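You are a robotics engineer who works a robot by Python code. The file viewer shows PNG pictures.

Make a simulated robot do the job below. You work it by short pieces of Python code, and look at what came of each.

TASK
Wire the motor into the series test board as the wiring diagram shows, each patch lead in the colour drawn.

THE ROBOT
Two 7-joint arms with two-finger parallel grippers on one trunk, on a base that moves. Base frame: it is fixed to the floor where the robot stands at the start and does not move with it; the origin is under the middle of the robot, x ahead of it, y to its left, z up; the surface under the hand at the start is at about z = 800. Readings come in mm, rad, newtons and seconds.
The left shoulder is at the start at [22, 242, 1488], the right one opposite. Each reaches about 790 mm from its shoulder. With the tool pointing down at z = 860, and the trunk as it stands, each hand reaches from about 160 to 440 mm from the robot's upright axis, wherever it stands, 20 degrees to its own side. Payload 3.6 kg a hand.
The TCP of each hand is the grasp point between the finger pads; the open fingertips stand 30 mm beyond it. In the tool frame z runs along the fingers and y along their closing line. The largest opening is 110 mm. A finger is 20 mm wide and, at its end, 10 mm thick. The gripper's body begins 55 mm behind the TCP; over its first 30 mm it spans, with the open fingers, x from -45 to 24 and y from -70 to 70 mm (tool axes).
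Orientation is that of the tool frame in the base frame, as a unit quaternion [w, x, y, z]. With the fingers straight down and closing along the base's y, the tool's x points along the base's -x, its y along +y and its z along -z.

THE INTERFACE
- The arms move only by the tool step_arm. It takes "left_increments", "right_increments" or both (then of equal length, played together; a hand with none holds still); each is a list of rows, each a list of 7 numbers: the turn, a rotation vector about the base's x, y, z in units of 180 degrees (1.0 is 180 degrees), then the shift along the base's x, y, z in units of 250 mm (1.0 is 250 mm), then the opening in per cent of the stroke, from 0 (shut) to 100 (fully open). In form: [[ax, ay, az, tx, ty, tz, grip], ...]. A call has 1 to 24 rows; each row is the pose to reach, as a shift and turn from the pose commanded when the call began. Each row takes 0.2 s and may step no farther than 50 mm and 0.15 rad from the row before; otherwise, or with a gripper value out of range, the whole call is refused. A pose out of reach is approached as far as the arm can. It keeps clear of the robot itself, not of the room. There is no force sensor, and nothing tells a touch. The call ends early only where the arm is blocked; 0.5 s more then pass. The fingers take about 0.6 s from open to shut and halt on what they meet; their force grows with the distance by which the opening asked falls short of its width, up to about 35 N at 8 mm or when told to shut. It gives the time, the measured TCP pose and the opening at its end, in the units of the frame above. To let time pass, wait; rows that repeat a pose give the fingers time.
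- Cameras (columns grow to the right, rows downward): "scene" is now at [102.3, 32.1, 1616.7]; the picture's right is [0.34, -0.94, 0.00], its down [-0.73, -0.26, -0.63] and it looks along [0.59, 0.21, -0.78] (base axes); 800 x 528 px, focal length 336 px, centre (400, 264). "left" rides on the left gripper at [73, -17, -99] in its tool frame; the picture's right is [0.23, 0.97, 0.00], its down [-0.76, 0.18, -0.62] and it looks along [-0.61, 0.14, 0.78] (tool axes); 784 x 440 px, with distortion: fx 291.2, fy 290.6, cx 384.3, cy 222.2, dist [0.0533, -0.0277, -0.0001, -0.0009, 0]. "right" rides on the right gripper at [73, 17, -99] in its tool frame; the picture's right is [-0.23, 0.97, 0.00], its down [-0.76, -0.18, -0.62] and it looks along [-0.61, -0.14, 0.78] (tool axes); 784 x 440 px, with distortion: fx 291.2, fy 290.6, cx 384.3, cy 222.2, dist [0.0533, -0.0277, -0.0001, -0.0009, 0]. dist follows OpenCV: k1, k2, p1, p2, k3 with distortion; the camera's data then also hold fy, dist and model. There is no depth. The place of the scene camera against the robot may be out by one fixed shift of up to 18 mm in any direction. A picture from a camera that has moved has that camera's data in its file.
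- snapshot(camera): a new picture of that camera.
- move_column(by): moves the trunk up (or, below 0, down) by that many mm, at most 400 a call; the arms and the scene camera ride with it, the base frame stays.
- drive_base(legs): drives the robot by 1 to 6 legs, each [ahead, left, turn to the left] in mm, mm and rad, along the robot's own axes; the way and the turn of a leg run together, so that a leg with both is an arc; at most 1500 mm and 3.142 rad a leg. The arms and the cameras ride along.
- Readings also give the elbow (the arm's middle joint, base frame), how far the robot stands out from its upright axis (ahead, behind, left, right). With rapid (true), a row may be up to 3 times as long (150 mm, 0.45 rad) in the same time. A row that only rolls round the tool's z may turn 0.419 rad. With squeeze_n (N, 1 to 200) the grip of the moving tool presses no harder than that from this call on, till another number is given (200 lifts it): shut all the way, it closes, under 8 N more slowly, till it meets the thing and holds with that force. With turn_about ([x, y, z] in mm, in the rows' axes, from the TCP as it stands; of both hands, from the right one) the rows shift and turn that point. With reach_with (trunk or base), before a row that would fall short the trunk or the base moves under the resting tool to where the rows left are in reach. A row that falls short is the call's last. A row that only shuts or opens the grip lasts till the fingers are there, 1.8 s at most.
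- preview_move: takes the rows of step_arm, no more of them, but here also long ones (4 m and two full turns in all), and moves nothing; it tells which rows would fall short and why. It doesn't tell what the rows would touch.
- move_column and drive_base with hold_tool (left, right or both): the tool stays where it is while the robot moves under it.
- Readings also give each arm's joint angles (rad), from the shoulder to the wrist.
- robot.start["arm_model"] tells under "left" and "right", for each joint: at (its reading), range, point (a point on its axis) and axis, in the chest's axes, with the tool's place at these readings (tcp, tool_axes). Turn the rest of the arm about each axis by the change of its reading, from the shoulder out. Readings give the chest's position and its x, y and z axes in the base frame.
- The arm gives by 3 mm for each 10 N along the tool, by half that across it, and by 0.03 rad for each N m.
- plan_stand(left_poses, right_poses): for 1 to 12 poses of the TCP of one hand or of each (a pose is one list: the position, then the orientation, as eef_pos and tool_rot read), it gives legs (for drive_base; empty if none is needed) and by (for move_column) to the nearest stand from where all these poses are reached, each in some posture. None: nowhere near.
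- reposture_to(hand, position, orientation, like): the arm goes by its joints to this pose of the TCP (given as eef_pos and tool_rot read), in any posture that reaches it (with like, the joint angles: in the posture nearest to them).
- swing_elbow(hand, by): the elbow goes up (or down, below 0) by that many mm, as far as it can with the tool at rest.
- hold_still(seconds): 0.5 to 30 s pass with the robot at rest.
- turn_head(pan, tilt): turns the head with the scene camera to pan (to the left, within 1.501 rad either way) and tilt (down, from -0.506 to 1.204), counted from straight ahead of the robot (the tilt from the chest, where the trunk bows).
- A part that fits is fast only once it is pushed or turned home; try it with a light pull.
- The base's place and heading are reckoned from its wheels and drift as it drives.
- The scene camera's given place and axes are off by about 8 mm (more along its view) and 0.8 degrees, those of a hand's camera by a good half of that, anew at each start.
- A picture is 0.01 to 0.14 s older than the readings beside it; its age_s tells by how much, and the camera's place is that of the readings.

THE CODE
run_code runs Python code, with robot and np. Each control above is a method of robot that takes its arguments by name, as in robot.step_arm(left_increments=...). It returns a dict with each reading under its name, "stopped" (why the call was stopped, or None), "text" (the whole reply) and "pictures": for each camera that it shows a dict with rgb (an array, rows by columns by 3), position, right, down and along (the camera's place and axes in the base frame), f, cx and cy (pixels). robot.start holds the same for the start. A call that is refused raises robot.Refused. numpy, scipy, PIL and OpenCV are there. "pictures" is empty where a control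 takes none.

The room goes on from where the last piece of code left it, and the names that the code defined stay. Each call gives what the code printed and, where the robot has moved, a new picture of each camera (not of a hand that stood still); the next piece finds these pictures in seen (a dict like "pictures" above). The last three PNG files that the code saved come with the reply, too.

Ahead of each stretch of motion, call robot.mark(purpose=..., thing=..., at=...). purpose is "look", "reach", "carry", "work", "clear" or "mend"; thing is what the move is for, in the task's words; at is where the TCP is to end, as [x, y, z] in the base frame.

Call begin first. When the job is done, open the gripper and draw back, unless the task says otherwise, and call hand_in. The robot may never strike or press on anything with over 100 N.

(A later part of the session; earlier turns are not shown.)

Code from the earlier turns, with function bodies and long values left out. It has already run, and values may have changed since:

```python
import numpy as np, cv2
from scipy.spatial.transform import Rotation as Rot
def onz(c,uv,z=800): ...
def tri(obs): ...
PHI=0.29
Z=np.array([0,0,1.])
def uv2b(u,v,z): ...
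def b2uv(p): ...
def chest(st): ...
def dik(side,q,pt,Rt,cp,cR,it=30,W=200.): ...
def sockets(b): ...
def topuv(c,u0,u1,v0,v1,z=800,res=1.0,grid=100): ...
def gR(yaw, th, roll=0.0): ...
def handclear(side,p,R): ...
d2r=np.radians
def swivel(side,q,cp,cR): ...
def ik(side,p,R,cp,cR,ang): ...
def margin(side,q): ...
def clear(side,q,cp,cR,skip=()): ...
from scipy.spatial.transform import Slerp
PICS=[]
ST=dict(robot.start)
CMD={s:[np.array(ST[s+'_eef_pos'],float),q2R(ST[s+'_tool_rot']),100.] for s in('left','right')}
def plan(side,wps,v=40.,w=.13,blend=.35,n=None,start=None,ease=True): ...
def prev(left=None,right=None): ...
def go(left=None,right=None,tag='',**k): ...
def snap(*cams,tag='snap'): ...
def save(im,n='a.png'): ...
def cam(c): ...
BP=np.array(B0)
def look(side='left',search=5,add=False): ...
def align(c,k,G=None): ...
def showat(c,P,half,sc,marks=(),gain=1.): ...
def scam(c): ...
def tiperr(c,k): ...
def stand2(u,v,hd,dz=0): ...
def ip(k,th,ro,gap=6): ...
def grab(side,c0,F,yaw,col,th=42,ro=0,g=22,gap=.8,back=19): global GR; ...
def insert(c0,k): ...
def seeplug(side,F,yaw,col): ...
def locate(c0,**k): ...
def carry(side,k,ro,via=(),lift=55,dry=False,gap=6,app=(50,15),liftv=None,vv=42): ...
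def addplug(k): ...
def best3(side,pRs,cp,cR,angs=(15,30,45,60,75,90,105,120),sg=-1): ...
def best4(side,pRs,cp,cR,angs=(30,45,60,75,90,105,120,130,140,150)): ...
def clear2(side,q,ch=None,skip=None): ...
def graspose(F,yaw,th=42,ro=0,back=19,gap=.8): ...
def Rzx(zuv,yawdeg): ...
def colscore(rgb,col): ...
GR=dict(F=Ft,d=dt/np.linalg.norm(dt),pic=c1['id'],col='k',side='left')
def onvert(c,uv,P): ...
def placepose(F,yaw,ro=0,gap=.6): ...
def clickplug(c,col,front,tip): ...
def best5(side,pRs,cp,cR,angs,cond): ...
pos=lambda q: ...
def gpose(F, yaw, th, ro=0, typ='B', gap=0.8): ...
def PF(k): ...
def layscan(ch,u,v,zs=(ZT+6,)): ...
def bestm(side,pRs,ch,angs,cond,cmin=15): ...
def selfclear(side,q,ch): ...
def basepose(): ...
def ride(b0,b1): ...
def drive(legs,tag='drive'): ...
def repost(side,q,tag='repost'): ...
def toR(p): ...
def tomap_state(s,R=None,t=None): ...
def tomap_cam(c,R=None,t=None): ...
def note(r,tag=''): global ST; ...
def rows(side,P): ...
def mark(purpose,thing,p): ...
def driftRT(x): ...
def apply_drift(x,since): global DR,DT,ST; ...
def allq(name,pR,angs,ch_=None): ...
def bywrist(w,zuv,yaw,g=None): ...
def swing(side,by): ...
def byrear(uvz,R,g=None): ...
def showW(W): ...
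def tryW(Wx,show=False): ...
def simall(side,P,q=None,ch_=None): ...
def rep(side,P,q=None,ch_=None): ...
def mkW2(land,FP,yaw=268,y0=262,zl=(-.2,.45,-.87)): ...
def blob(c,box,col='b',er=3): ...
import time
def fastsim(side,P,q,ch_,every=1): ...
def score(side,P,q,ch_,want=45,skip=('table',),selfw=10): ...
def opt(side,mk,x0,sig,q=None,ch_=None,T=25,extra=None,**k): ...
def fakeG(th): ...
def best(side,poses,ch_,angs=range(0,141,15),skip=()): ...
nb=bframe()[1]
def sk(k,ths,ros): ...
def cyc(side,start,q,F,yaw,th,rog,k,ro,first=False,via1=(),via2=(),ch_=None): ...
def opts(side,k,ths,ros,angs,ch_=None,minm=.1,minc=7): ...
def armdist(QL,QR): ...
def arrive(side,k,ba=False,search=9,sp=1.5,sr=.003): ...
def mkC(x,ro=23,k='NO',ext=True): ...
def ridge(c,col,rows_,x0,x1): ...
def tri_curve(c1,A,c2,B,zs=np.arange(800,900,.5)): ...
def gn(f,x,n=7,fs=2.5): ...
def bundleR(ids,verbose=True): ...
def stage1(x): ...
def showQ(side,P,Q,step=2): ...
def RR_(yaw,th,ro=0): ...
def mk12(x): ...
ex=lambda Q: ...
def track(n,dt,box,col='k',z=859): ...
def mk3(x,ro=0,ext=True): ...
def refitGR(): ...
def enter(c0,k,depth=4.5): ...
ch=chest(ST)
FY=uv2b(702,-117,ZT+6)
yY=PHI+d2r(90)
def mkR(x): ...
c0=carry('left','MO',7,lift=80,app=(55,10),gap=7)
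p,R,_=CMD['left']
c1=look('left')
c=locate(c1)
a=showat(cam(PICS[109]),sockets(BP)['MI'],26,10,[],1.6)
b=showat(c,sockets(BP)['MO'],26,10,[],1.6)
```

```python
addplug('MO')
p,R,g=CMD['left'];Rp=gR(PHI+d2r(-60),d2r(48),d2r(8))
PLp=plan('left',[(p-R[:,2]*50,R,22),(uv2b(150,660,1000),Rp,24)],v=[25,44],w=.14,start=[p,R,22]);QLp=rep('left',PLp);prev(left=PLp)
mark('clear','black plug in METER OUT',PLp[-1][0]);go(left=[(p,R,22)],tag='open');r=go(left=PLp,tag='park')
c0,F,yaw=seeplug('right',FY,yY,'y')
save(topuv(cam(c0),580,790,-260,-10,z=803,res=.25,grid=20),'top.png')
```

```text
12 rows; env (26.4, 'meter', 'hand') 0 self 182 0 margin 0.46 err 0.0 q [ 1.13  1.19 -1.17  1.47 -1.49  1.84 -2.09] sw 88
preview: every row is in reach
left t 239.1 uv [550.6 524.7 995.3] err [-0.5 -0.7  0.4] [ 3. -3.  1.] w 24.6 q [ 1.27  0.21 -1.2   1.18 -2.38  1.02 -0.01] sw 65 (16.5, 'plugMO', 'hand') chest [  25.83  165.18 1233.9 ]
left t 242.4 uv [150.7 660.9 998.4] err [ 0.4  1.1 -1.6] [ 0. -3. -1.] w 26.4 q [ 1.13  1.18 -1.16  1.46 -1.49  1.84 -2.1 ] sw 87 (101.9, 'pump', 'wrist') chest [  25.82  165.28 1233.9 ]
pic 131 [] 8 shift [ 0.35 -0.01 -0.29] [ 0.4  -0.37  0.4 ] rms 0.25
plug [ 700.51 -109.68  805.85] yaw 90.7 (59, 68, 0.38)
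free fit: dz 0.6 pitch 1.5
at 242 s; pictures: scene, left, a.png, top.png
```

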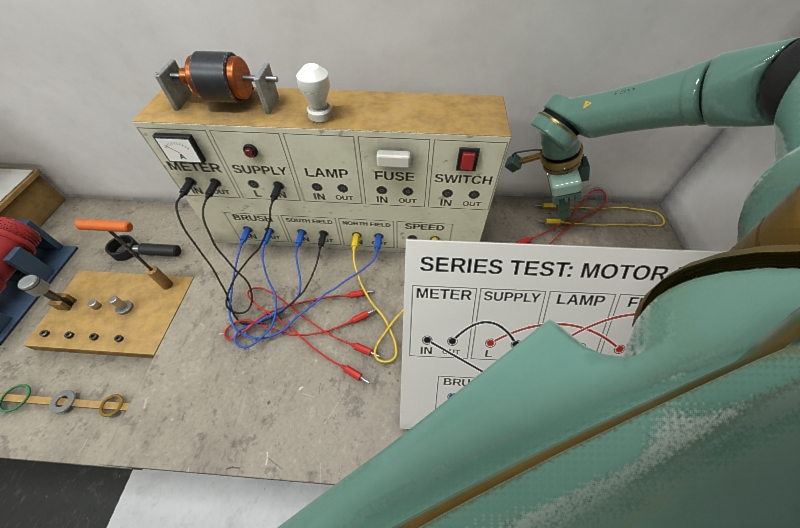

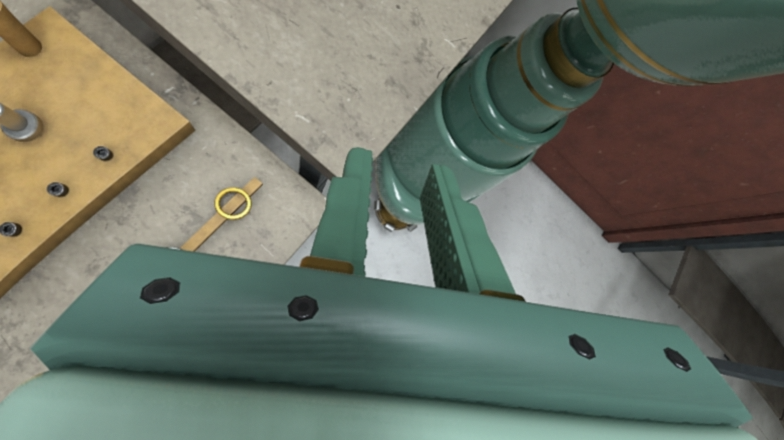

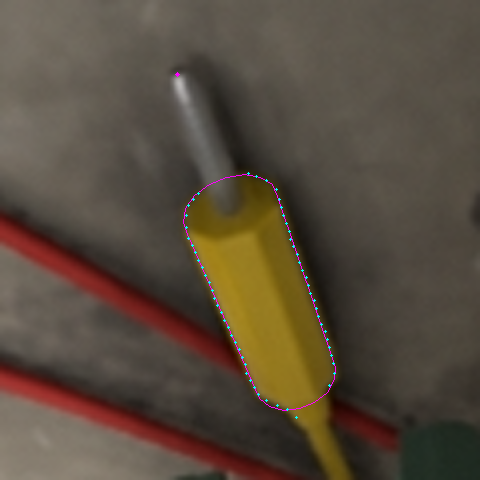

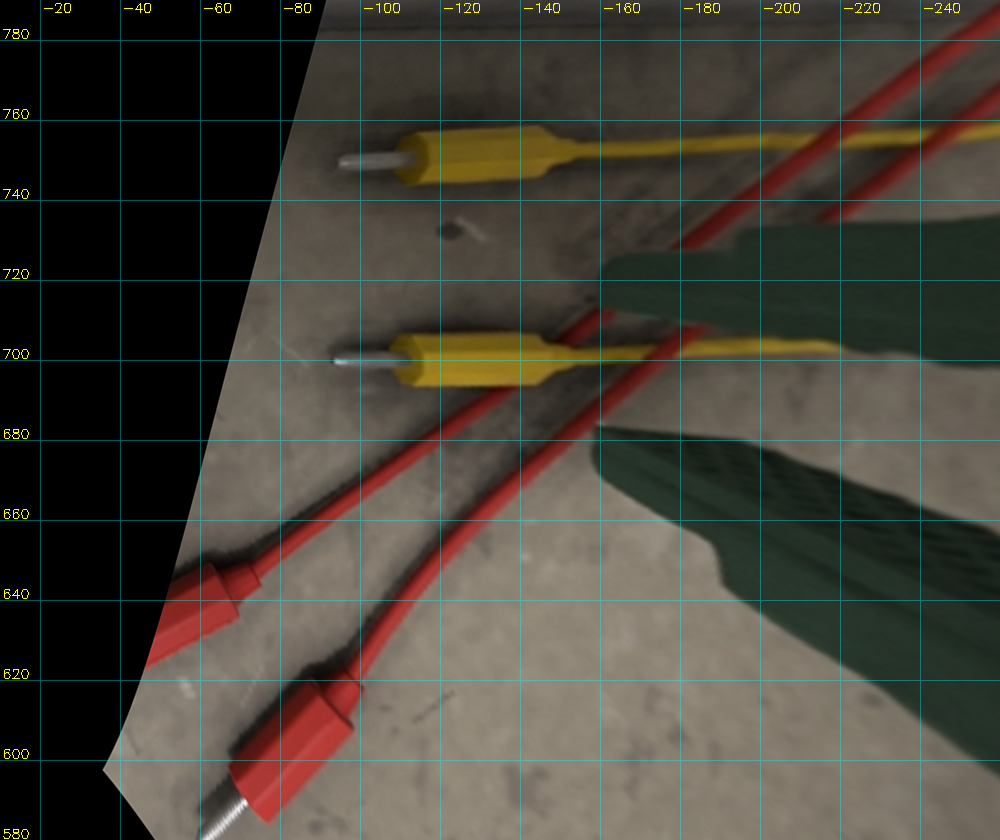

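```python
pg,Rg=graspose(F,yaw,-22,1,back=5,gap=2.2);Qg=rep('right',plan('right',[(pg,Rg,17)],v=12));print(clear2('right',Qg[-1]))
mark('reach','second yellow patch lead',pg)
c1=grab('right',c0,F,yaw,'y',th=-22,ro=1,g=17,gap=2.2,back=5);print(GR)
```

```text
4 rows; env (15.2, 'board', 'hand') 3 self 314 3 margin 0.44 err 0.0 q [ 1.5   1.27 -2.12  1.35 -2.15  1.33 -1.02] sw 123
hand board 15; wrist wallb 23; fore board 47; upper card 85
right t 244.0 uv [ 700.8 -112.   834.4] err [ 3.  -0.1  0.4] [ 0.  3. -3.] w 10.7 q [ 1.49  1.27 -2.11  1.35 -2.15  1.34 -1.02] sw 123 (14.1, 'board', 'hand') chest [  25.72  165.38 1233.9 ]
pic 131 [] 27 shift [ 0.55 -0.41  0.04] [ 1.68 -1.08 -1.65]
pic 132 [] 11 shift [-0.01  0.47 -0.9 ] [-1.66  0.38  3.04]
plug moved [0.87 1.15 0.  ] in tool [12.56  0.11 24.38] [ 0.91  0.21 -0.36] (20, 0.31) corner over table 9.2
{'F': array([12.56,  0.  , 24.38]), 'd': array([ 0.93,  0.  , -0.37]), 'pic': 132, 'col': 'y', 'side': 'right'}
at 244 s; pictures: scene, right, a.png
```

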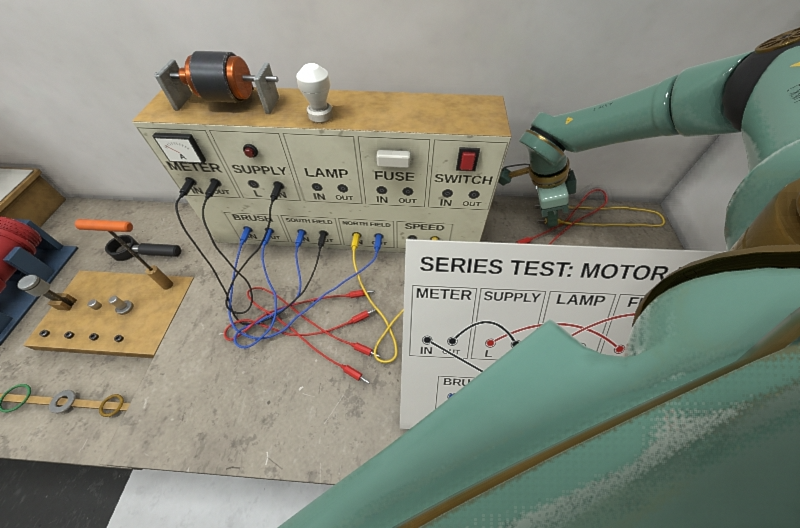

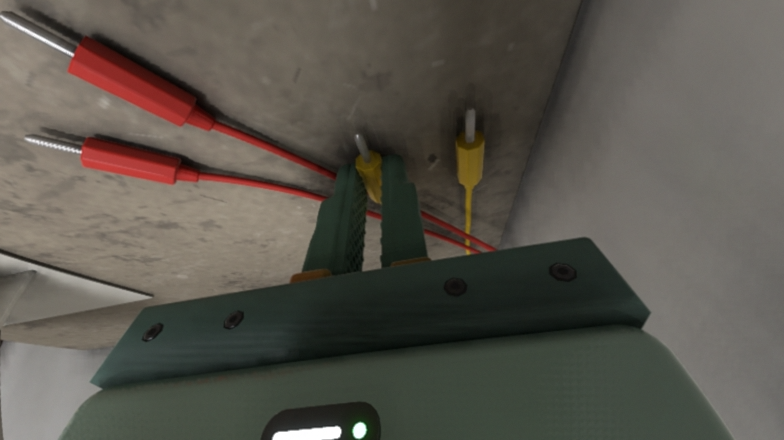

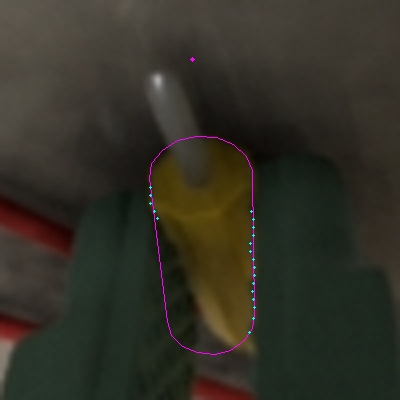

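```python
GR['F']=np.array([13.3,0,25.]);GR['d']=np.array([np.cos(d2r(22)),0,-np.sin(d2r(22))])
def smooth(side,wps,v,w=.14,start=None,up=7,dn=7):
    D=plan(side,wps,v=np.array(v)/8 if np.ndim(v) else v/8,w=w/8,start=start,ease=False);L=len(D)/8;N=int(np.ceil(L+(up+dn)/2-1))
    i=np.arange(N)+.5;wt=np.minimum(1,np.minimum(i/up,(N-i)/dn));s_=np.cumsum(wt)/wt.sum()*len(D)
    D=[tuple(start or CMD[side])]+D;out=[]
    for t in s_:
        a=min(int(t),len(D)-2);f_=min(t-a,1);out.append((D[a][0]*(1-f_)+D[a+1][0]*f_,Slerp([0,1],Rot.from_matrix([D[a][1],D[a+1][1]]))(f_).as_matrix(),D[a][2]))
    return out
Rland=Rzx((-.2,.45,-.87),265)
def wY(x):
    return [byrear((690,-175,885),CMD['right'][1]),byrear((np.clip(x[0],540,680),min(x[1],-70),1130),RR_(*x[2:5])),byrear((np.clip(x[5],520,580),min(x[6],-15),1385),RR_(*x[7:10])),byrear((np.clip(x[10],465,490),max(x[11],120),1430),RR_(*x[12:15])),byrear((262,330,1345),Rland)]
mkY=lambda x:plan('right',wY(x),v=[28,42,42,44,44],w=.14)
ex=lambda Q:max(0,Q[-1][0][1]-1.2)*60+max(0,103-swivel('right',Q[-1][0],*ch))/4
ch=chest(ST);x=[680,-70,90,0,0, 575,-15,85,35,-30, 490,190,95,45,-90]
for sg in (1,-1):
    y=np.array(x,float);y[[9,14]]*=sg;P1=mkY(y);Q1=rep('right',P1)
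```

```text
36 rows; env (17.6, 'board', 'hand') 0 self 21 35 margin 0.02 err 8.8 q [ 2.43  0.54 -1.27  1.96 -1.35  1.65 -2.7 ] sw 103
38 rows; env (17.6, 'board', 'hand') 0 self 28 37 margin 0.02 err 14.7 q [ 1.85  0.07 -0.51  1.96 -2.65  2.84  2.98] sw 51
at 244 s; pictures: none, as the robot has not moved
```

```python
xY=opt('right',mkY,x,[20,20,15,12,15]*3,T=55,want=17,extra=ex)
P1=mkY(xY);Q1=rep('right',P1);showQ('right',P1,Q1)
```

```text
opt 442 evals 97.6 -> 31.0 [727.8, 20.87, 117.31, 24.01, -17.71, 620.54, -22.35, 100.69, 60.3, -60.91, 571.75, 182.82, 111.85, 54.11, -99.71]
31 rows; env (17.6, 'board', 'hand') 0 self 21 30 margin 0.27 err 0.0 q [ 2.43  0.54 -1.27  1.96 -1.36  1.66 -2.7 ] sw 103
0 [ 696. -116.  848.] [ 1.54  1.31 -2.12  1.41 -2.19  1.38 -1.04] 121 (17.6, 'board', 'hand') 318
2 [ 690. -132.  901.] [ 1.7   1.46 -2.1   1.54 -2.31  1.58 -1.16] 113 (33.6, 'board', 'hand') 328
4 [ 686. -125.  963.] [ 1.85  1.61 -2.    1.65 -2.33  1.75 -1.48] 100 (36.6, 'board', 'hand') 335
6 [ 681. -108. 1029.] [ 1.95  1.68 -1.85  1.67 -2.25  1.92 -1.85] 89 (38.9, 'wallb', 'wrist') 337
8 [ 677.  -91. 1095.] [ 2.01  1.68 -1.71  1.6  -2.17  2.13 -2.2 ] 80 (31.0, 'wallb', 'wrist') 340
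10 [ 668.  -76. 1162.] [ 2.07  1.63 -1.58  1.48 -2.15  2.41 -2.54] 73 (22.0, 'wallb', 'wrist') 342
12 [ 645.  -66. 1234.] [ 2.16  1.63 -1.46  1.48 -2.1   2.55 -2.68] 62 (45.5, 'wallb', 'wrist') 342
14 [ 612.  -61. 1310.] [ 2.28  1.64 -1.35  1.49 -1.97  2.59 -2.69] 50 (81.8, 'wallb', 'wrist') 342
16 [ 578.  -50. 1380.] [ 2.39  1.61 -1.29  1.49 -1.7   2.46 -2.55] 40 (86.1, 'wallr', 'upper') 341
18 [ 547.  -10. 1420.] [ 2.43  1.53 -1.27  1.55 -1.48  2.27 -2.49] 38 (98.3, 'wallr', 'upper') 321
20 [ 518.   55. 1435.] [ 2.4   1.41 -1.26  1.65 -1.34  2.08 -2.52] 44 (121.8, 'wallr', 'upper') 288
22 [ 485.  120. 1442.] [ 2.37  1.27 -1.25  1.72 -1.27  1.92 -2.59] 51 (154.7, 'wallr', 'upper') 254
24 [ 435.  173. 1433.] [ 2.36  1.12 -1.23  1.81 -1.26  1.83 -2.64] 60 (161.7, 'card', 'upper') 196
26 [ 373.  216. 1410.] [ 2.37  0.95 -1.23  1.93 -1.27  1.74 -2.65] 73 (166.8, 'card', 'upper') 129
28 [ 311.  260. 1387.] [ 2.39  0.73 -1.24  1.98 -1.31  1.68 -2.67] 90 (171.0, 'card', 'upper') 65
30 [ 265.  291. 1370.] [ 2.43  0.54 -1.27  1.96 -1.36  1.66 -2.7 ] 103 (171.0, 'card', 'upper') 21
30 [ 265.  291. 1370.] [ 2.43  0.54 -1.27  1.96 -1.36  1.66 -2.7 ] 103 (171.0, 'card', 'upper') 21
at 244 s; pictures: none, as the robot has not moved
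```

```python
WY=wY(xY);WY[1]=byrear((662,-75,1130),RR_(*xY[2:5]))
PA=smooth('right',WY[:3],v=[30,40,40],up=2,dn=6);QA=rep('right',PA);print([clear('right',q,*ch,skip=['table'])[0] for q in QA]);prev(right=PA)
PB=smooth('right',WY[3:],v=42,start=PA[-1]);QB=rep('right',PB,QA[-1])
if min(margin('right',q) for q in QA+QB)>.08:
    mark('carry','second yellow patch lead to the front of the board',placepose(uv2b(228,390,0),PHI+d2r(-92))[0]);r=go(right=PA,tag='Y2lift')
    s=snap('scene');save(cv2.resize(s['rgb'][60:300,440:740],None,fx=4,fy=4,interpolation=cv2.INTER_CUBIC),'z.png');cr=snap('right')
```

```text
21 rows; env (15.3, 'board', 'hand') 0 self 316 0 margin 0.27 err 0.0 q [ 2.39  1.57 -1.19  1.44 -1.66  2.47 -2.53] sw 34
[15.3, 22.2, 31.5, 36.1, 37.5, 38.2, 46.7, 46.3, 44.1, 40.7, 37.7, 41.0, 55.8, 71.4, 78.7, 81.3, 84.3, 87.1, 89.4, 90.8, 91.3]
preview: every row is in reach
19 rows; env (91.7, 'wallr', 'upper') 0 self 21 18 margin 0.31 err 0.0 q [ 2.39  0.53 -1.22  1.96 -1.4   1.69 -2.69] sw 101
right t 248.7 uv [ 566.   -53.4 1414.3] err [ 0.6  1.5 -0.6] [0. 1. 2.] w 10.7 q [ 2.33  1.57 -1.14  1.45 -1.65  2.46 -2.52] sw 34 (90.5, 'wallr', 'upper') chest [  26.83  164.99 1234.  ]
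at 249 s; pictures: scene, right, z.png
```

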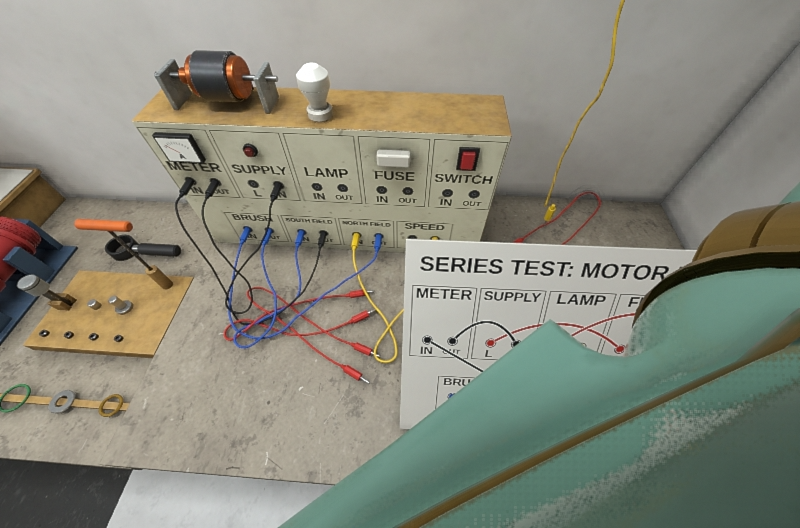

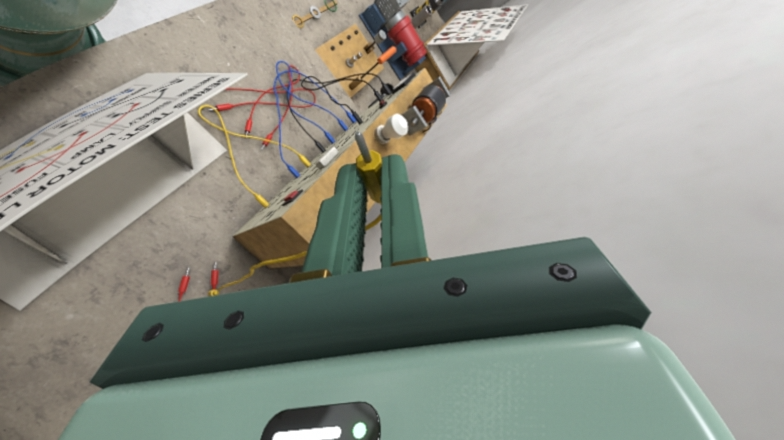

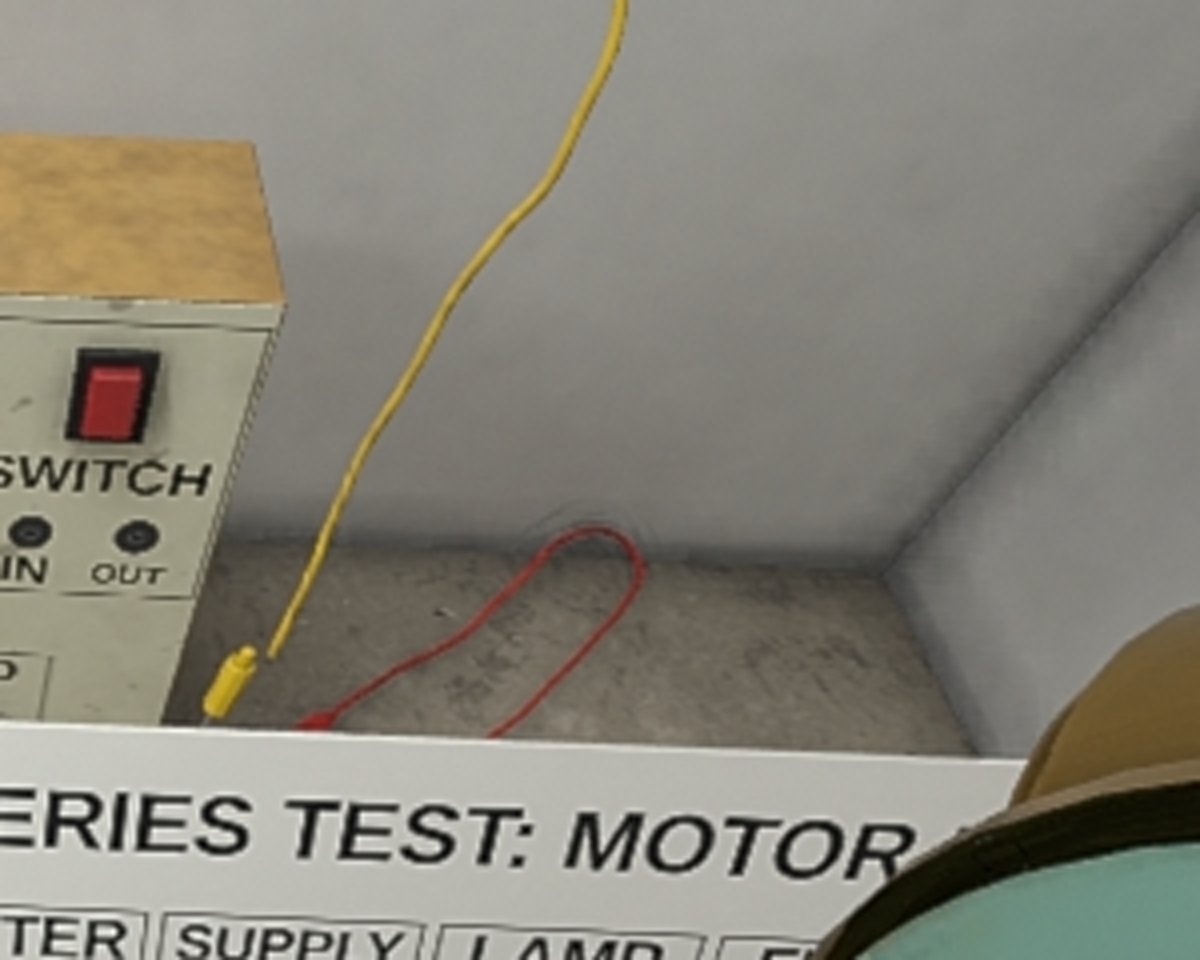

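```python
s=snap('scene');save(cv2.resize(s['rgb'][130:280,460:660],None,fx=5,fy=5,interpolation=cv2.INTER_CUBIC),'z.png');cr=snap('right');save(cv2.resize(cr['rgb'][200:330,140:340],None,fx=5,fy=5,interpolation=cv2.INTER_CUBIC),'r.png')
```

```text
at 254 s; pictures: z.png, r.png
```

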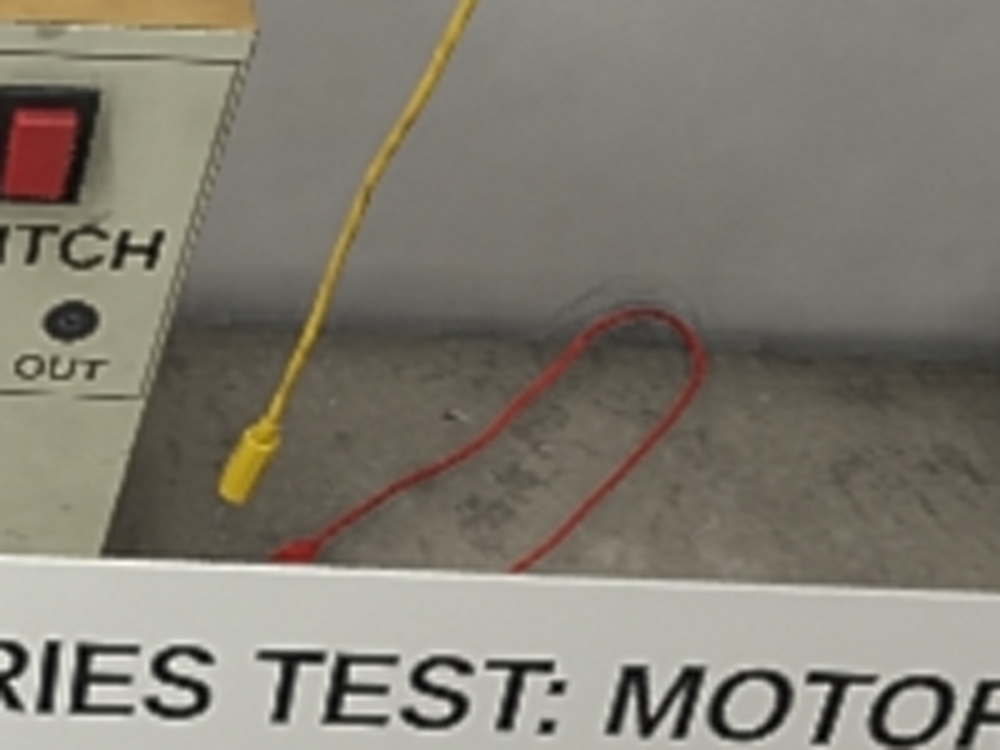

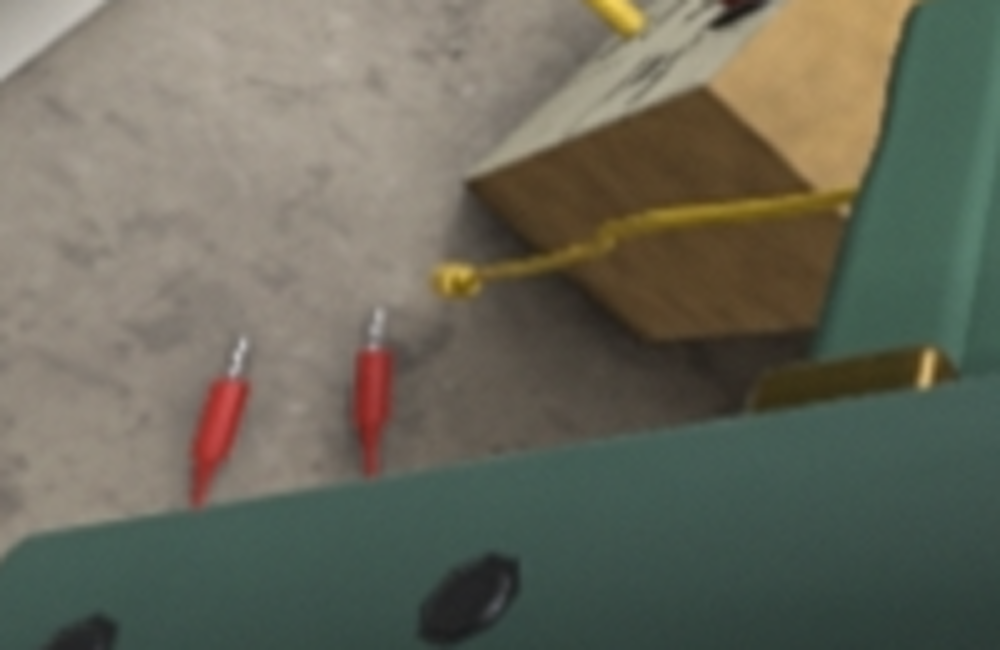

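```python
c=cam(cr);X,e=tri([(scam(s),(509.5,223)),(c,(231,256))]);print('hang',b2uv(X),e)
R3={}
for n,(f_,t_) in {'a':((214.6,270),(215,262)),'b':((186.2,276),(188.3,268))}.items():
    F_,y_,i_=clickplug(c,'r',f_,t_);R3[n]=(F_,y_)
WB=[byrear((520,30,1410),RR_(*(xY[7:10]*.7+xY[12:15]*.3))),WY[3],WY[4]]
PB=smooth('right',WB,v=42);QB=rep('right',PB);prev(right=PB);print(armdist([np.array(ST['left_joint angles'])],QB)[-3:])
```

```text
hang [610.24  -1.55 886.25] [array([-1. , -0.8]), array([-1.4,  0.3])]
plug [620.09 -24.1  805.85] yaw 132.5 (23, 28, 0.15)
plug [590.93 -64.02 805.85] yaw 121.3 (26, 30, 0.24)
19 rows; env (90.5, 'wallr', 'upper') 0 self 20 18 margin 0.32 err 0.0 q [ 2.36  0.51 -1.19  1.96 -1.44  1.72 -2.69] sw 99
preview: every row is in reach
[298, 289, 286]
at 254 s; pictures: scene
```

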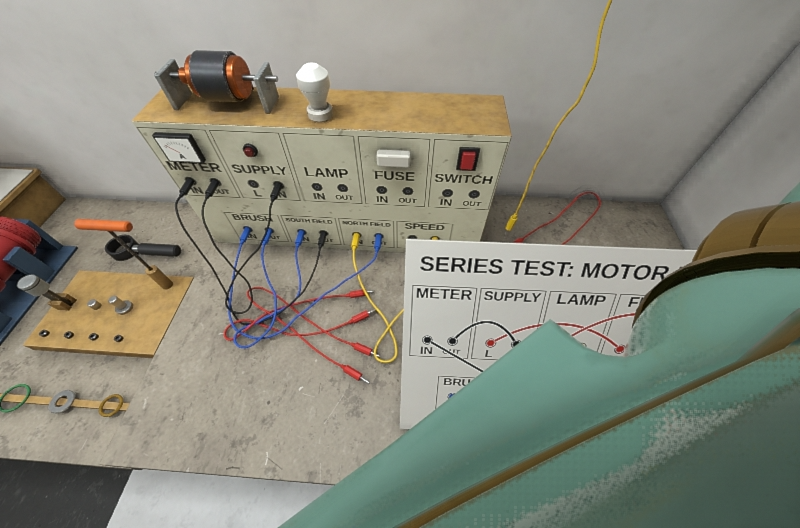

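```python
WB=[byrear((500,15,1410),RR_(*(xY[7:10]*.7+xY[12:15]*.3))),byrear((470,183,1435),RR_(*xY[12:15])),byrear((255,315,1360),Rland)]
PB=smooth('right',WB,v=42);QB=rep('right',PB);prev(right=PB)
if min(margin('right',q) for q in QB)>.1 and min(selfclear('right',q,ch) for q in QB)>5:
    r=go(right=PB,tag='Y2over')
    s=snap('scene');save(topuv(scam(s),150,620,150,700,z=859,res=.7),'top.png')
```

```text
20 rows; env (89.3, 'wallr', 'upper') 2 self 22 19 margin 0.31 err 0.0 q [ 2.4   0.52 -1.17  1.95 -1.4   1.75 -2.69] sw 100
preview: every row is in reach
right t 259.3 uv [ 258.8  275.1 1385.8] err [ 0.6 -0.6  0.9] [-0.  2. -1.] w 10.7 q [ 2.46  0.55 -1.23  1.95 -1.34  1.71 -2.7 ] sw 103 (170.2, 'card', 'upper') chest [  26.63  165.19 1233.6 ]
at 259 s; pictures: scene, right, top.png
```

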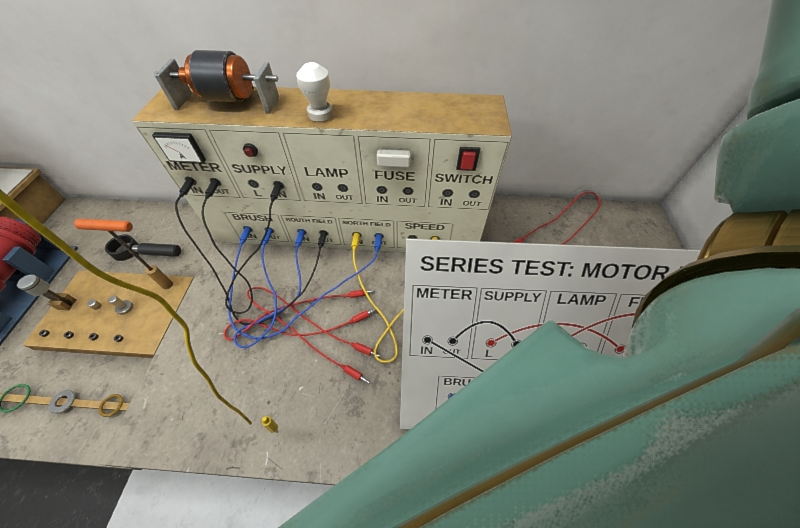

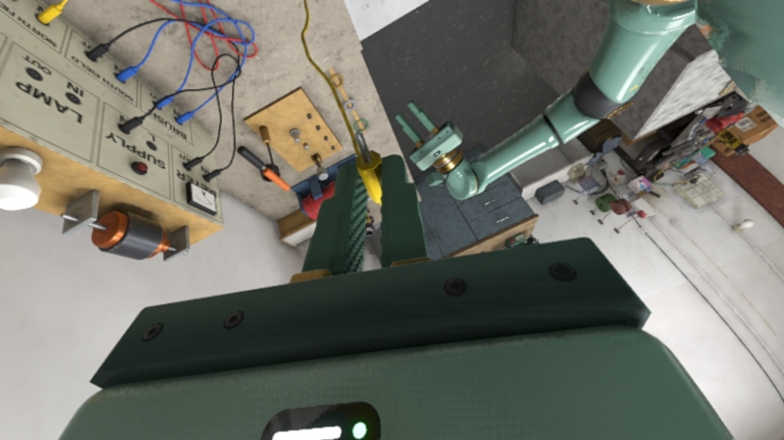

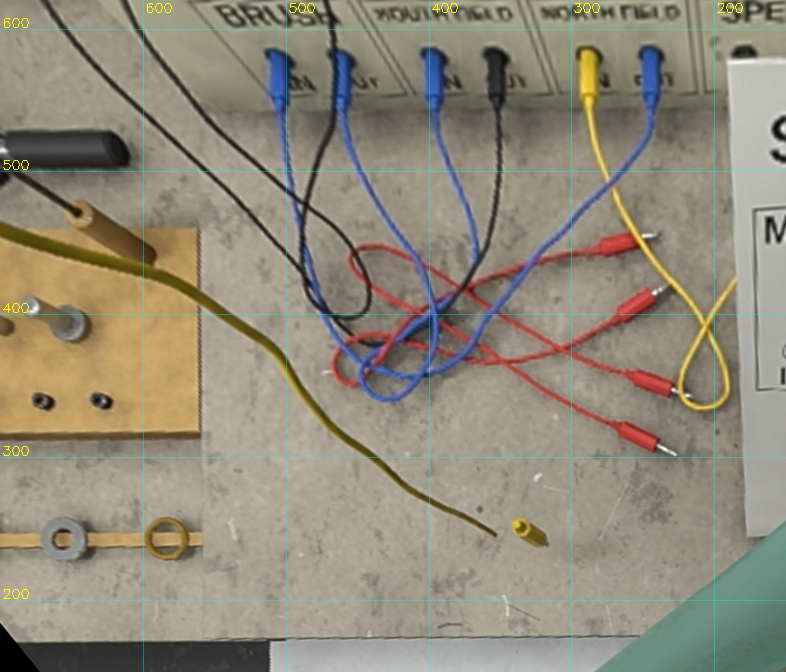

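```python
s=snap('scene');uv,dm=blob(s,(200,350,340,470),'y');print(uv,dm,b2uv(onz(scam(s),np.array(uv,float),859)).round())
ch=chest(ST)
def mkL(land,FP):
    W_=[byrear((land[0],land[1],1333),Rland),byrear((land[0]+5,land[1]+120,1258),Rzx((-.1,.45,-.88),265)),byrear((255,535,1085),Rzx((0,.42,-.9),267))]
    pp,RR=placepose(uv2b(*FP,0),PHI+d2r(268),gap=1.0)
    W_+=[(pp+uv2b(3,45,93),RR),(pp+Z*25,RR),(pp,RR)]
    return plan('right',W_,v=[16,36,40,40,34,15],w=.14)
P2=mkL((258,315),(224,385));Q2=rep('right',P2);print(armdist([np.array(ST['left_joint angles'])],Q2))
```

```text
(np.int64(234), np.int64(417)) 3.721484 [241. 405. 859.]
21 rows; env (43.4, 'card', 'fore') 20 self 4 3 margin 0.19 err 0.0 q [ 1.58 -0.13 -2.26  1.87 -2.68  1.08 -1.85] sw 112
[287, 281, 270, 261, 249, 238, 228, 221, 217, 212, 198, 188, 191, 190, 190, 195, 205, 217, 230, 239, 243]
at 263 s; pictures: none, as the robot has not moved
```

```python
r=robot.hold_still(seconds=2.5);note(r,'hold');o=track(3,.5,(200,350,340,470),'y')
```

```text
270.2 (np.int64(265), np.int64(405)) 3.4 [260. 368.]
270.8 (np.int64(265), np.int64(405)) 3.3 [260. 368.]
271.3 (np.int64(265), np.int64(405)) 3.4 [260. 368.]
at 271 s; pictures: scene
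```

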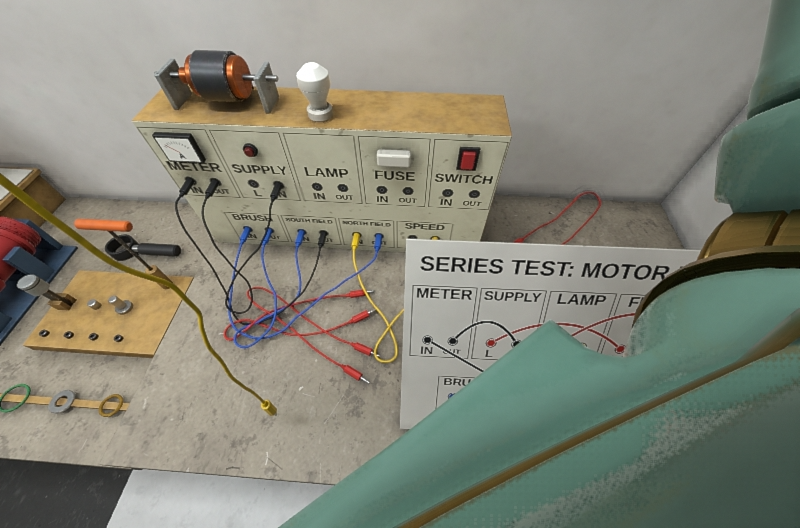

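```python
P2=mkL((290,298),(228,385));Q2=rep('right',P2);prev(right=P2)
r=go(right=P2[:-2],tag='Y2lay')
s=snap('scene');save(topuv(scam(s),150,620,150,700,z=806,res=.7),'top.png')
```

```text
23 rows; env (35.8, 'card', 'fore') 22 self 26 0 margin 0.18 err 0.0 q [ 1.55 -0.1  -2.24  1.87 -2.69  1.1  -1.9 ] sw 110
preview: every row is in reach
right t 276.6 uv [229.7 387.6 854.7] err [ 1.8 -0.7 -1.8] [-3.  0. -6.] w 10.7 q [ 1.6  -0.09 -2.2   1.92 -2.65  1.12 -1.91] sw 110 (49.2, 'card', 'fore') chest [  26.53  165.19 1234.1 ]
at 277 s; pictures: scene, right, top.png
```

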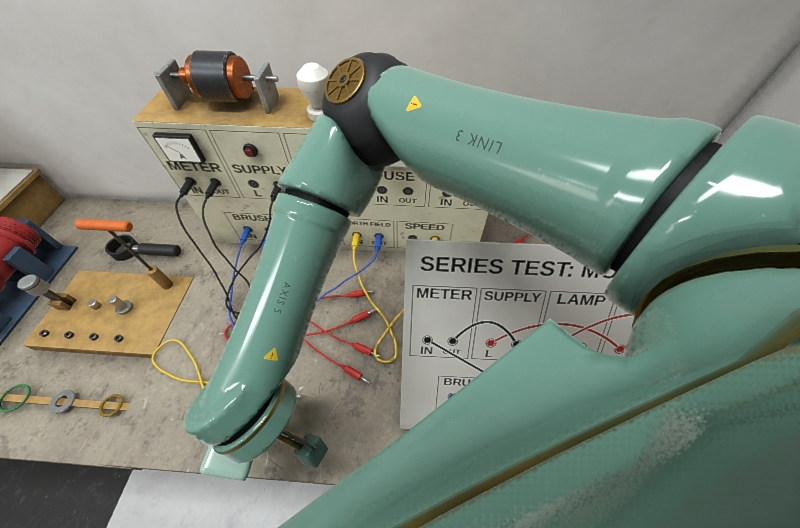

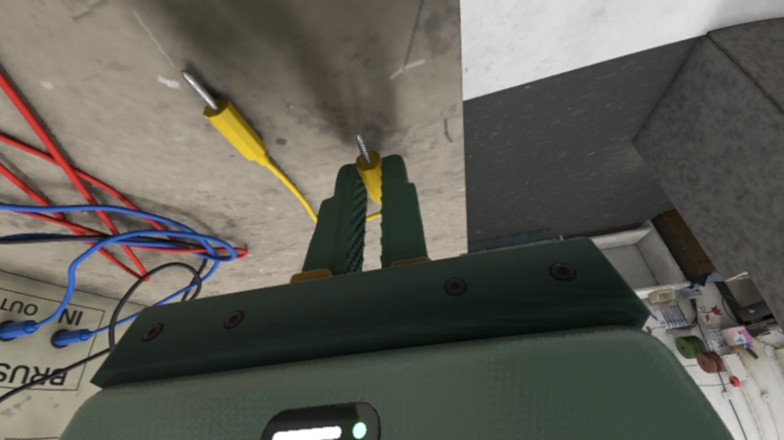

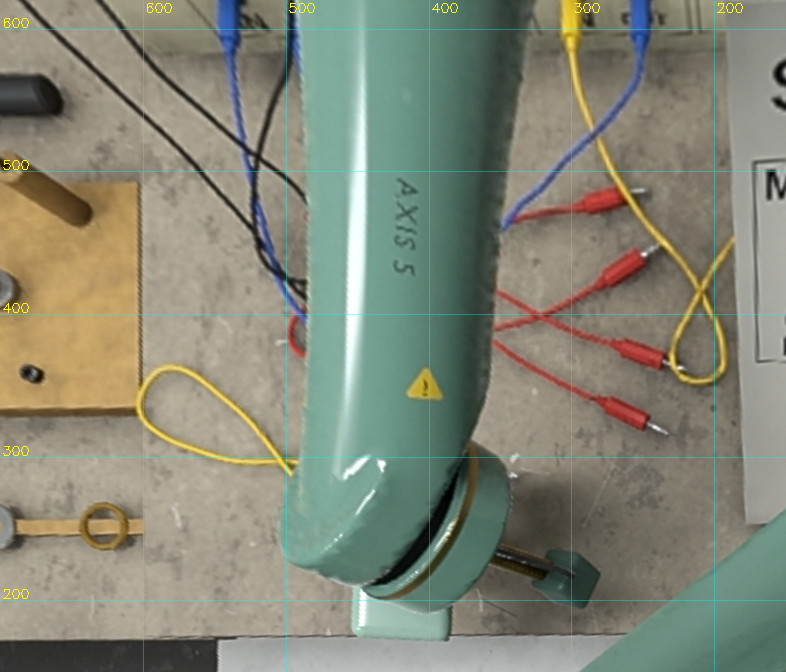

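```python
cl=snap('left');save(cl['rgb'],'l.png');cr=snap('right');save(cv2.resize(cr['rgb'][110:290,240:460],None,fx=4,fy=4,interpolation=cv2.INTER_CUBIC),'r.png')
```

```text
at 277 s; pictures: l.png, r.png
```

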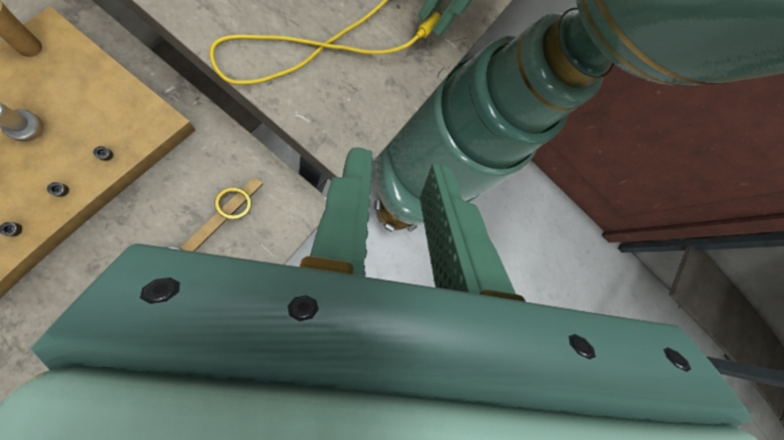

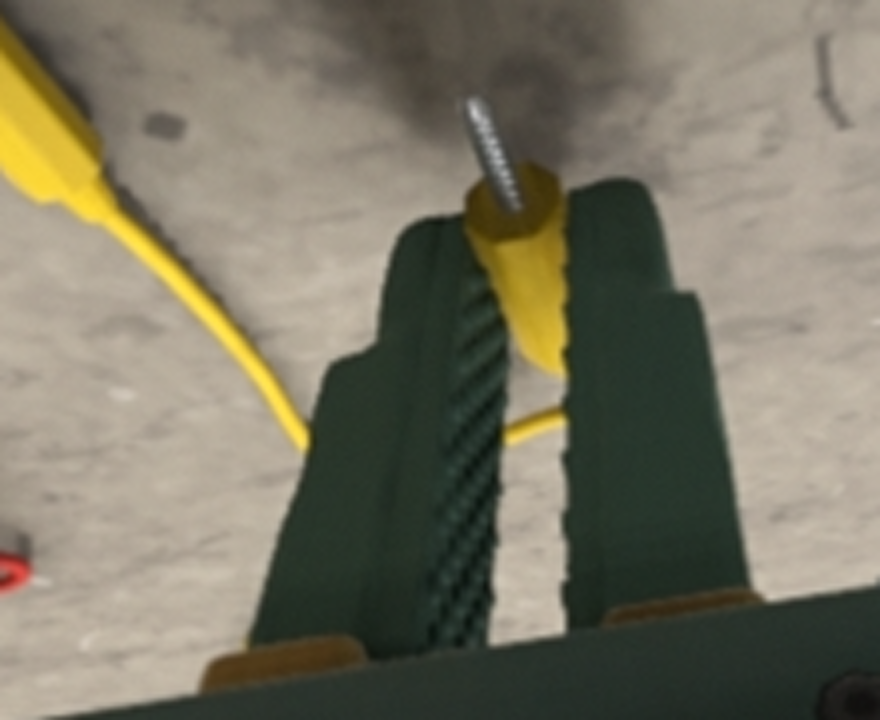

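```python
pp,RR=placepose(uv2b(228,385,0),PHI+d2r(255),gap=1.0);Ps=plan('right',[(pp,RR)],v=9,w=.1);Qs=rep('right',Ps)
r=go(right=Ps,tag='Y2set')
ch=chest(ST)
for n in 'ab':
    for th in (30,33):
        pg,Rg=graspose(*R3[n],th,0);print(n,th,handclear('right',pg,Rg));allq('',(pg,Rg),(105,120,135))
opts('right','FO',(30,33),(-30,-15,0,15),range(60,141,15),minm=.08,minc=4);opts('right','WI',(30,33),(-30,-15,0,15),range(60,141,15),minm=.08,minc=4)
```

```text
4 rows; env (35.6, 'card', 'fore') 3 self 44 3 margin 0.13 err 0.0 q [ 1.52 -0.12 -2.21  1.85 -2.73  1.25 -1.74] sw 107
right t 277.8 uv [230.8 387.1 833.2] err [ 2.2 -0.2 -1.8] [ 2. -4. -1.] w 10.7 q [ 1.52 -0.12 -2.22  1.85 -2.73  1.25 -1.74] sw 107 (35.9, 'card', 'fore') chest [  26.42  165.29 1234.1 ]
a 30 [(19, 'wallb'), (36, 'board')]

    105 [ 0.43  1.31 -0.81  1.23 -1.54  1.45 -2.43] m0.57 (18.5, 'wallb', 'wrist')
    120 [ 1.02  1.36 -1.6   1.23 -1.23  1.28 -2.46] m0.54 (18.5, 'wallb', 'wrist')
    135 [ 1.59  1.3  -2.37  1.23 -0.91  1.15 -2.56] m0.19 (18.6, 'wallb', 'wrist')
a 33 [(12, 'wallb'), (42, 'board')]

    105 [ 0.47  1.29 -0.84  1.17 -1.5   1.5  -2.51] m0.49 (11.7, 'wallb', 'wrist')
    120 [ 0.98  1.34 -1.56  1.17 -1.2   1.35 -2.55] m0.45 (11.7, 'wallb', 'wrist')
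    135 [ 1.5   1.29 -2.28  1.17 -0.88  1.23 -2.64] m0.28 (11.7, 'wallb', 'wrist')
b 30 [(45, 'table'), (67, 'wallb')]

    105 [-0.42  1.3   0.03  1.41 -1.54  1.34 -2.26] m0.73 (16.2, 'card', 'fore')
    120 [-0.31  1.46 -0.28  1.41 -1.23  1.15 -2.3 ] m0.70 (53.8, 'card', 'fore')
b 33 [(44, 'table'), (61, 'wallb')]

    105 [-0.36  1.29 -0.02  1.35 -1.49  1.38 -2.34] m0.66 (13.2, 'card', 'fore')
    120 [-0.2   1.45 -0.38  1.35 -1.19  1.21 -2.39] m0.62 (49.5, 'card', 'fore')
    135 [ 1.57  1.5  -2.37  1.35 -0.86  1.07 -2.5 ] m0.20 (61.3, 'wallb', 'wrist')
  FO 33 0 120(m0.14 c7 fuse) 120(m0.13 c6 fuse)
  FO 33 15 120(m0.27 c7 fuse)
  WI 33 15 120(m0.09 c6 switch) 120(m0.09 c6 switch)
at 278 s; pictures: scene, right
```

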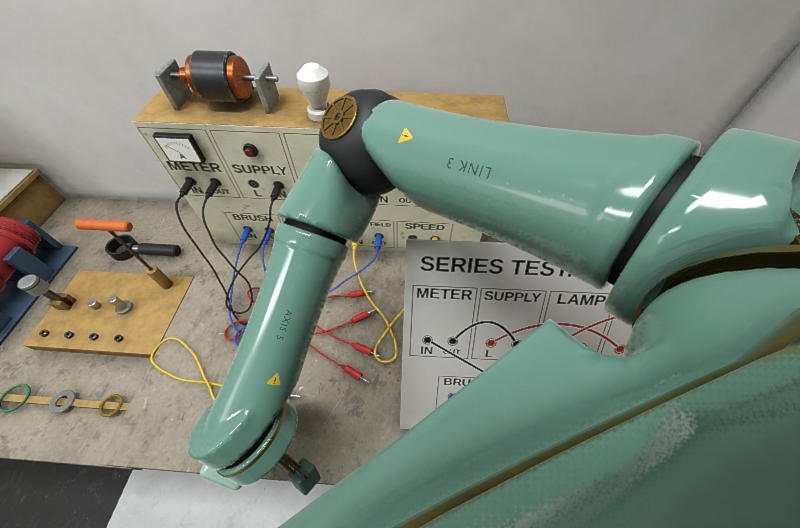

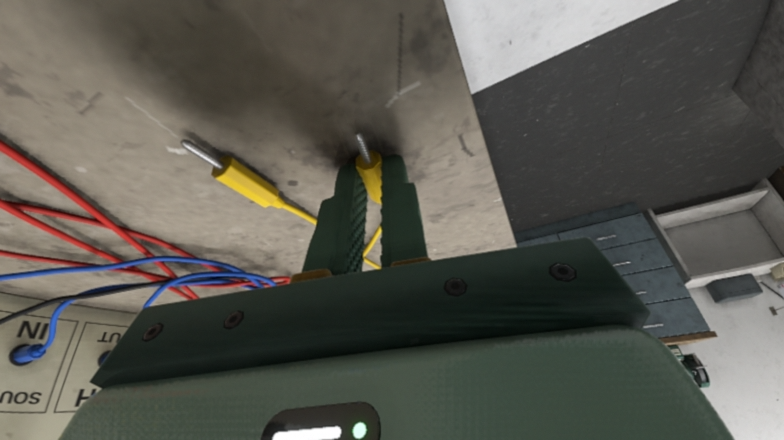

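```python
def bestA(side,k,ths,ros,angs,ch_):
    b=(-9,);n=0
    for th in ths:
        for ro in ros:
            for a in angs:
                for q in ik(side,*ip(k,th,ro,-20),*ch_,a):
                    if q[5]<0 or margin(side,q)<.05:continue
                    p_,R_=ip(k,th,ro,25);q2,e=dik(side,q,p_+Z*8,R_,*ch_,it=8)
                    c_=min(clear(side,q,*ch_,skip=['table']),clear(side,q2,*ch_,skip=['table']));m=min(margin(side,q),margin(side,q2))
                    s_=min(c_[0]/12,m/.25,(q[3]-.2)/.4);n+=s_>.45
                    if s_>b[0]:b=(round(float(s_),2),th,ro,a,round(c_[0]),c_[1],round(m,2))
    return b+(n,)
t0=time.time()
for (u,v,hd) in [(42,126,39),(42,60,24),(25,60,20),(25,30,24)]:
    c_=stand2(u,v,PHI+d2r(hd));print((u,v,hd))
    print('  PI',bestA('left','PI',(42,),(30,35,40,45,50),range(10,121,15),c_))
    for k in ('LO','FI','LI','L'):print('  '+k,bestA('left',k,(42,),(0,15,30),range(30,121,20),c_))
    print('  WO',bestA('left','WO',(33,),(0,15,25,35),range(50,131,15),c_))
    for k in ('FO','WI'):print('  R',k,bestA('right',k,(33,),(-30,-15,0,15),range(80,141,15),c_),' L',bestA('left',k,(33,),(0,15,25,35),range(50,131,15),c_))
    print('  R3',[best('right',[(0,graspose(*R3[n],33,0))],c_,angs=range(90,141,15)) for n in 'ab'])
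    if time.time()-t0>60:break
```

```text
(42, 126, 39)
  PI (0.62, 42, 50, 70, 7, 'plugNO', 0.16, 14)
  LO (1.68, 42, 30, 70, 20, 'board', 0.42, 9)
  FI (1.17, 42, 30, 90, 19, 'fuse', 0.29, 5)
  LI (1.65, 42, 15, 90, 22, 'motor', 0.41, 10)
  L (1.48, 42, 0, 110, 18, 'button', 0.5, 12)
  WO (-9, 0)
  R FO (0.58, 33, 15, 125, 7, 'fuse', 0.19, 2)  L (0.24, 33, 25, 95, 3, 'lamp', 0.1, 0)
  R WI (0.46, 33, 15, 125, 6, 'switch', 0.12, 1)  L (-9, 0)
  R3 [(0.59, 0, 135, 12, 'wallb', 0.27, np.float64(1.16)), (1.5, 0, 120, 49, 'card', 0.61, np.float64(1.35))]
(42, 60, 24)
  PI (0.91, 42, 45, 40, 11, 'plugNO', 0.27, 15)
  LO (1.68, 42, 30, 90, 20, 'board', 0.48, 8)
  FI (1.05, 42, 30, 90, 19, 'fuse', 0.26, 6)
  LI (1.59, 42, 15, 110, 22, 'motor', 0.4, 9)
  L (1.48, 42, 0, 110, 18, 'button', 0.44, 12)
  WO (0.83, 33, 15, 95, 10, 'switch', 0.26, 5)
  R FO (0.58, 33, 15, 140, 7, 'fuse', 0.19, 8)  L (0.59, 33, 15, 125, 7, 'fuse', 0.39, 7)
  R WI (0.74, 33, -15, 125, 9, 'switch', 0.2, 6)  L (0.67, 33, 0, 110, 8, 'switch', 0.21, 7)
  R3 [(0.58, 0, 135, 12, 'wallb', 0.22, np.float64(0.89)), (1.5, 0, 105, 33, 'card', 0.85, np.float64(1.23))]
(25, 60, 20)
  PI (0.91, 42, 45, 40, 11, 'plugNO', 0.27, 15)
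  LO (1.68, 42, 30, 90, 20, 'board', 0.47, 8)
  FI (1.02, 42, 30, 90, 19, 'fuse', 0.26, 6)
  LI (1.55, 42, 15, 110, 22, 'motor', 0.39, 9)
  L (1.48, 42, 0, 110, 18, 'button', 0.43, 12)
  WO (0.83, 33, 15, 95, 10, 'switch', 0.33, 6)
  R FO (0.58, 33, 15, 140, 7, 'fuse', 0.21, 9)  L (0.59, 33, 15, 125, 7, 'fuse', 0.37, 7)
  R WI (0.74, 33, -15, 125, 9, 'switch', 0.27, 8)  L (0.67, 33, 0, 125, 8, 'switch', 0.21, 7)
  R3 [(0.58, 0, 135, 12, 'wallb', 0.27, np.float64(0.51)), (1.5, 0, 120, 36, 'card', 0.52, np.float64(1.03))]
(25, 30, 24)
  PI (1.22, 42, 40, 70, 15, 'plugNO', 0.32, 24)
  LO (1.68, 42, 15, 110, 20, 'lamp', 0.42, 10)
  FI (1.6, 42, 30, 90, 19, 'fuse', 0.41, 7)
  LI (1.88, 42, 15, 90, 22, 'motor', 0.48, 11)
  L (1.48, 42, 0, 110, 18, 'button', 0.53, 13)
  WO (0.83, 33, 15, 95, 10, 'switch', 0.31, 6)
  R FO (0.58, 33, 15, 140, 7, 'fuse', 0.2, 9)  L (0.59, 33, 15, 125, 7, 'fuse', 0.35, 8)
  R WI (0.74, 33, -15, 125, 9, 'switch', 0.26, 8)  L (0.67, 33, 0, 125, 8, 'switch', 0.2, 7)
  R3 [(0.58, 0, 135, 12, 'wallb', 0.25, np.float64(0.7)), (1.5, 0, 105, 32, 'card', 0.85, np.float64(1.14))]
at 278 s; pictures: none, as the robot has not moved
```

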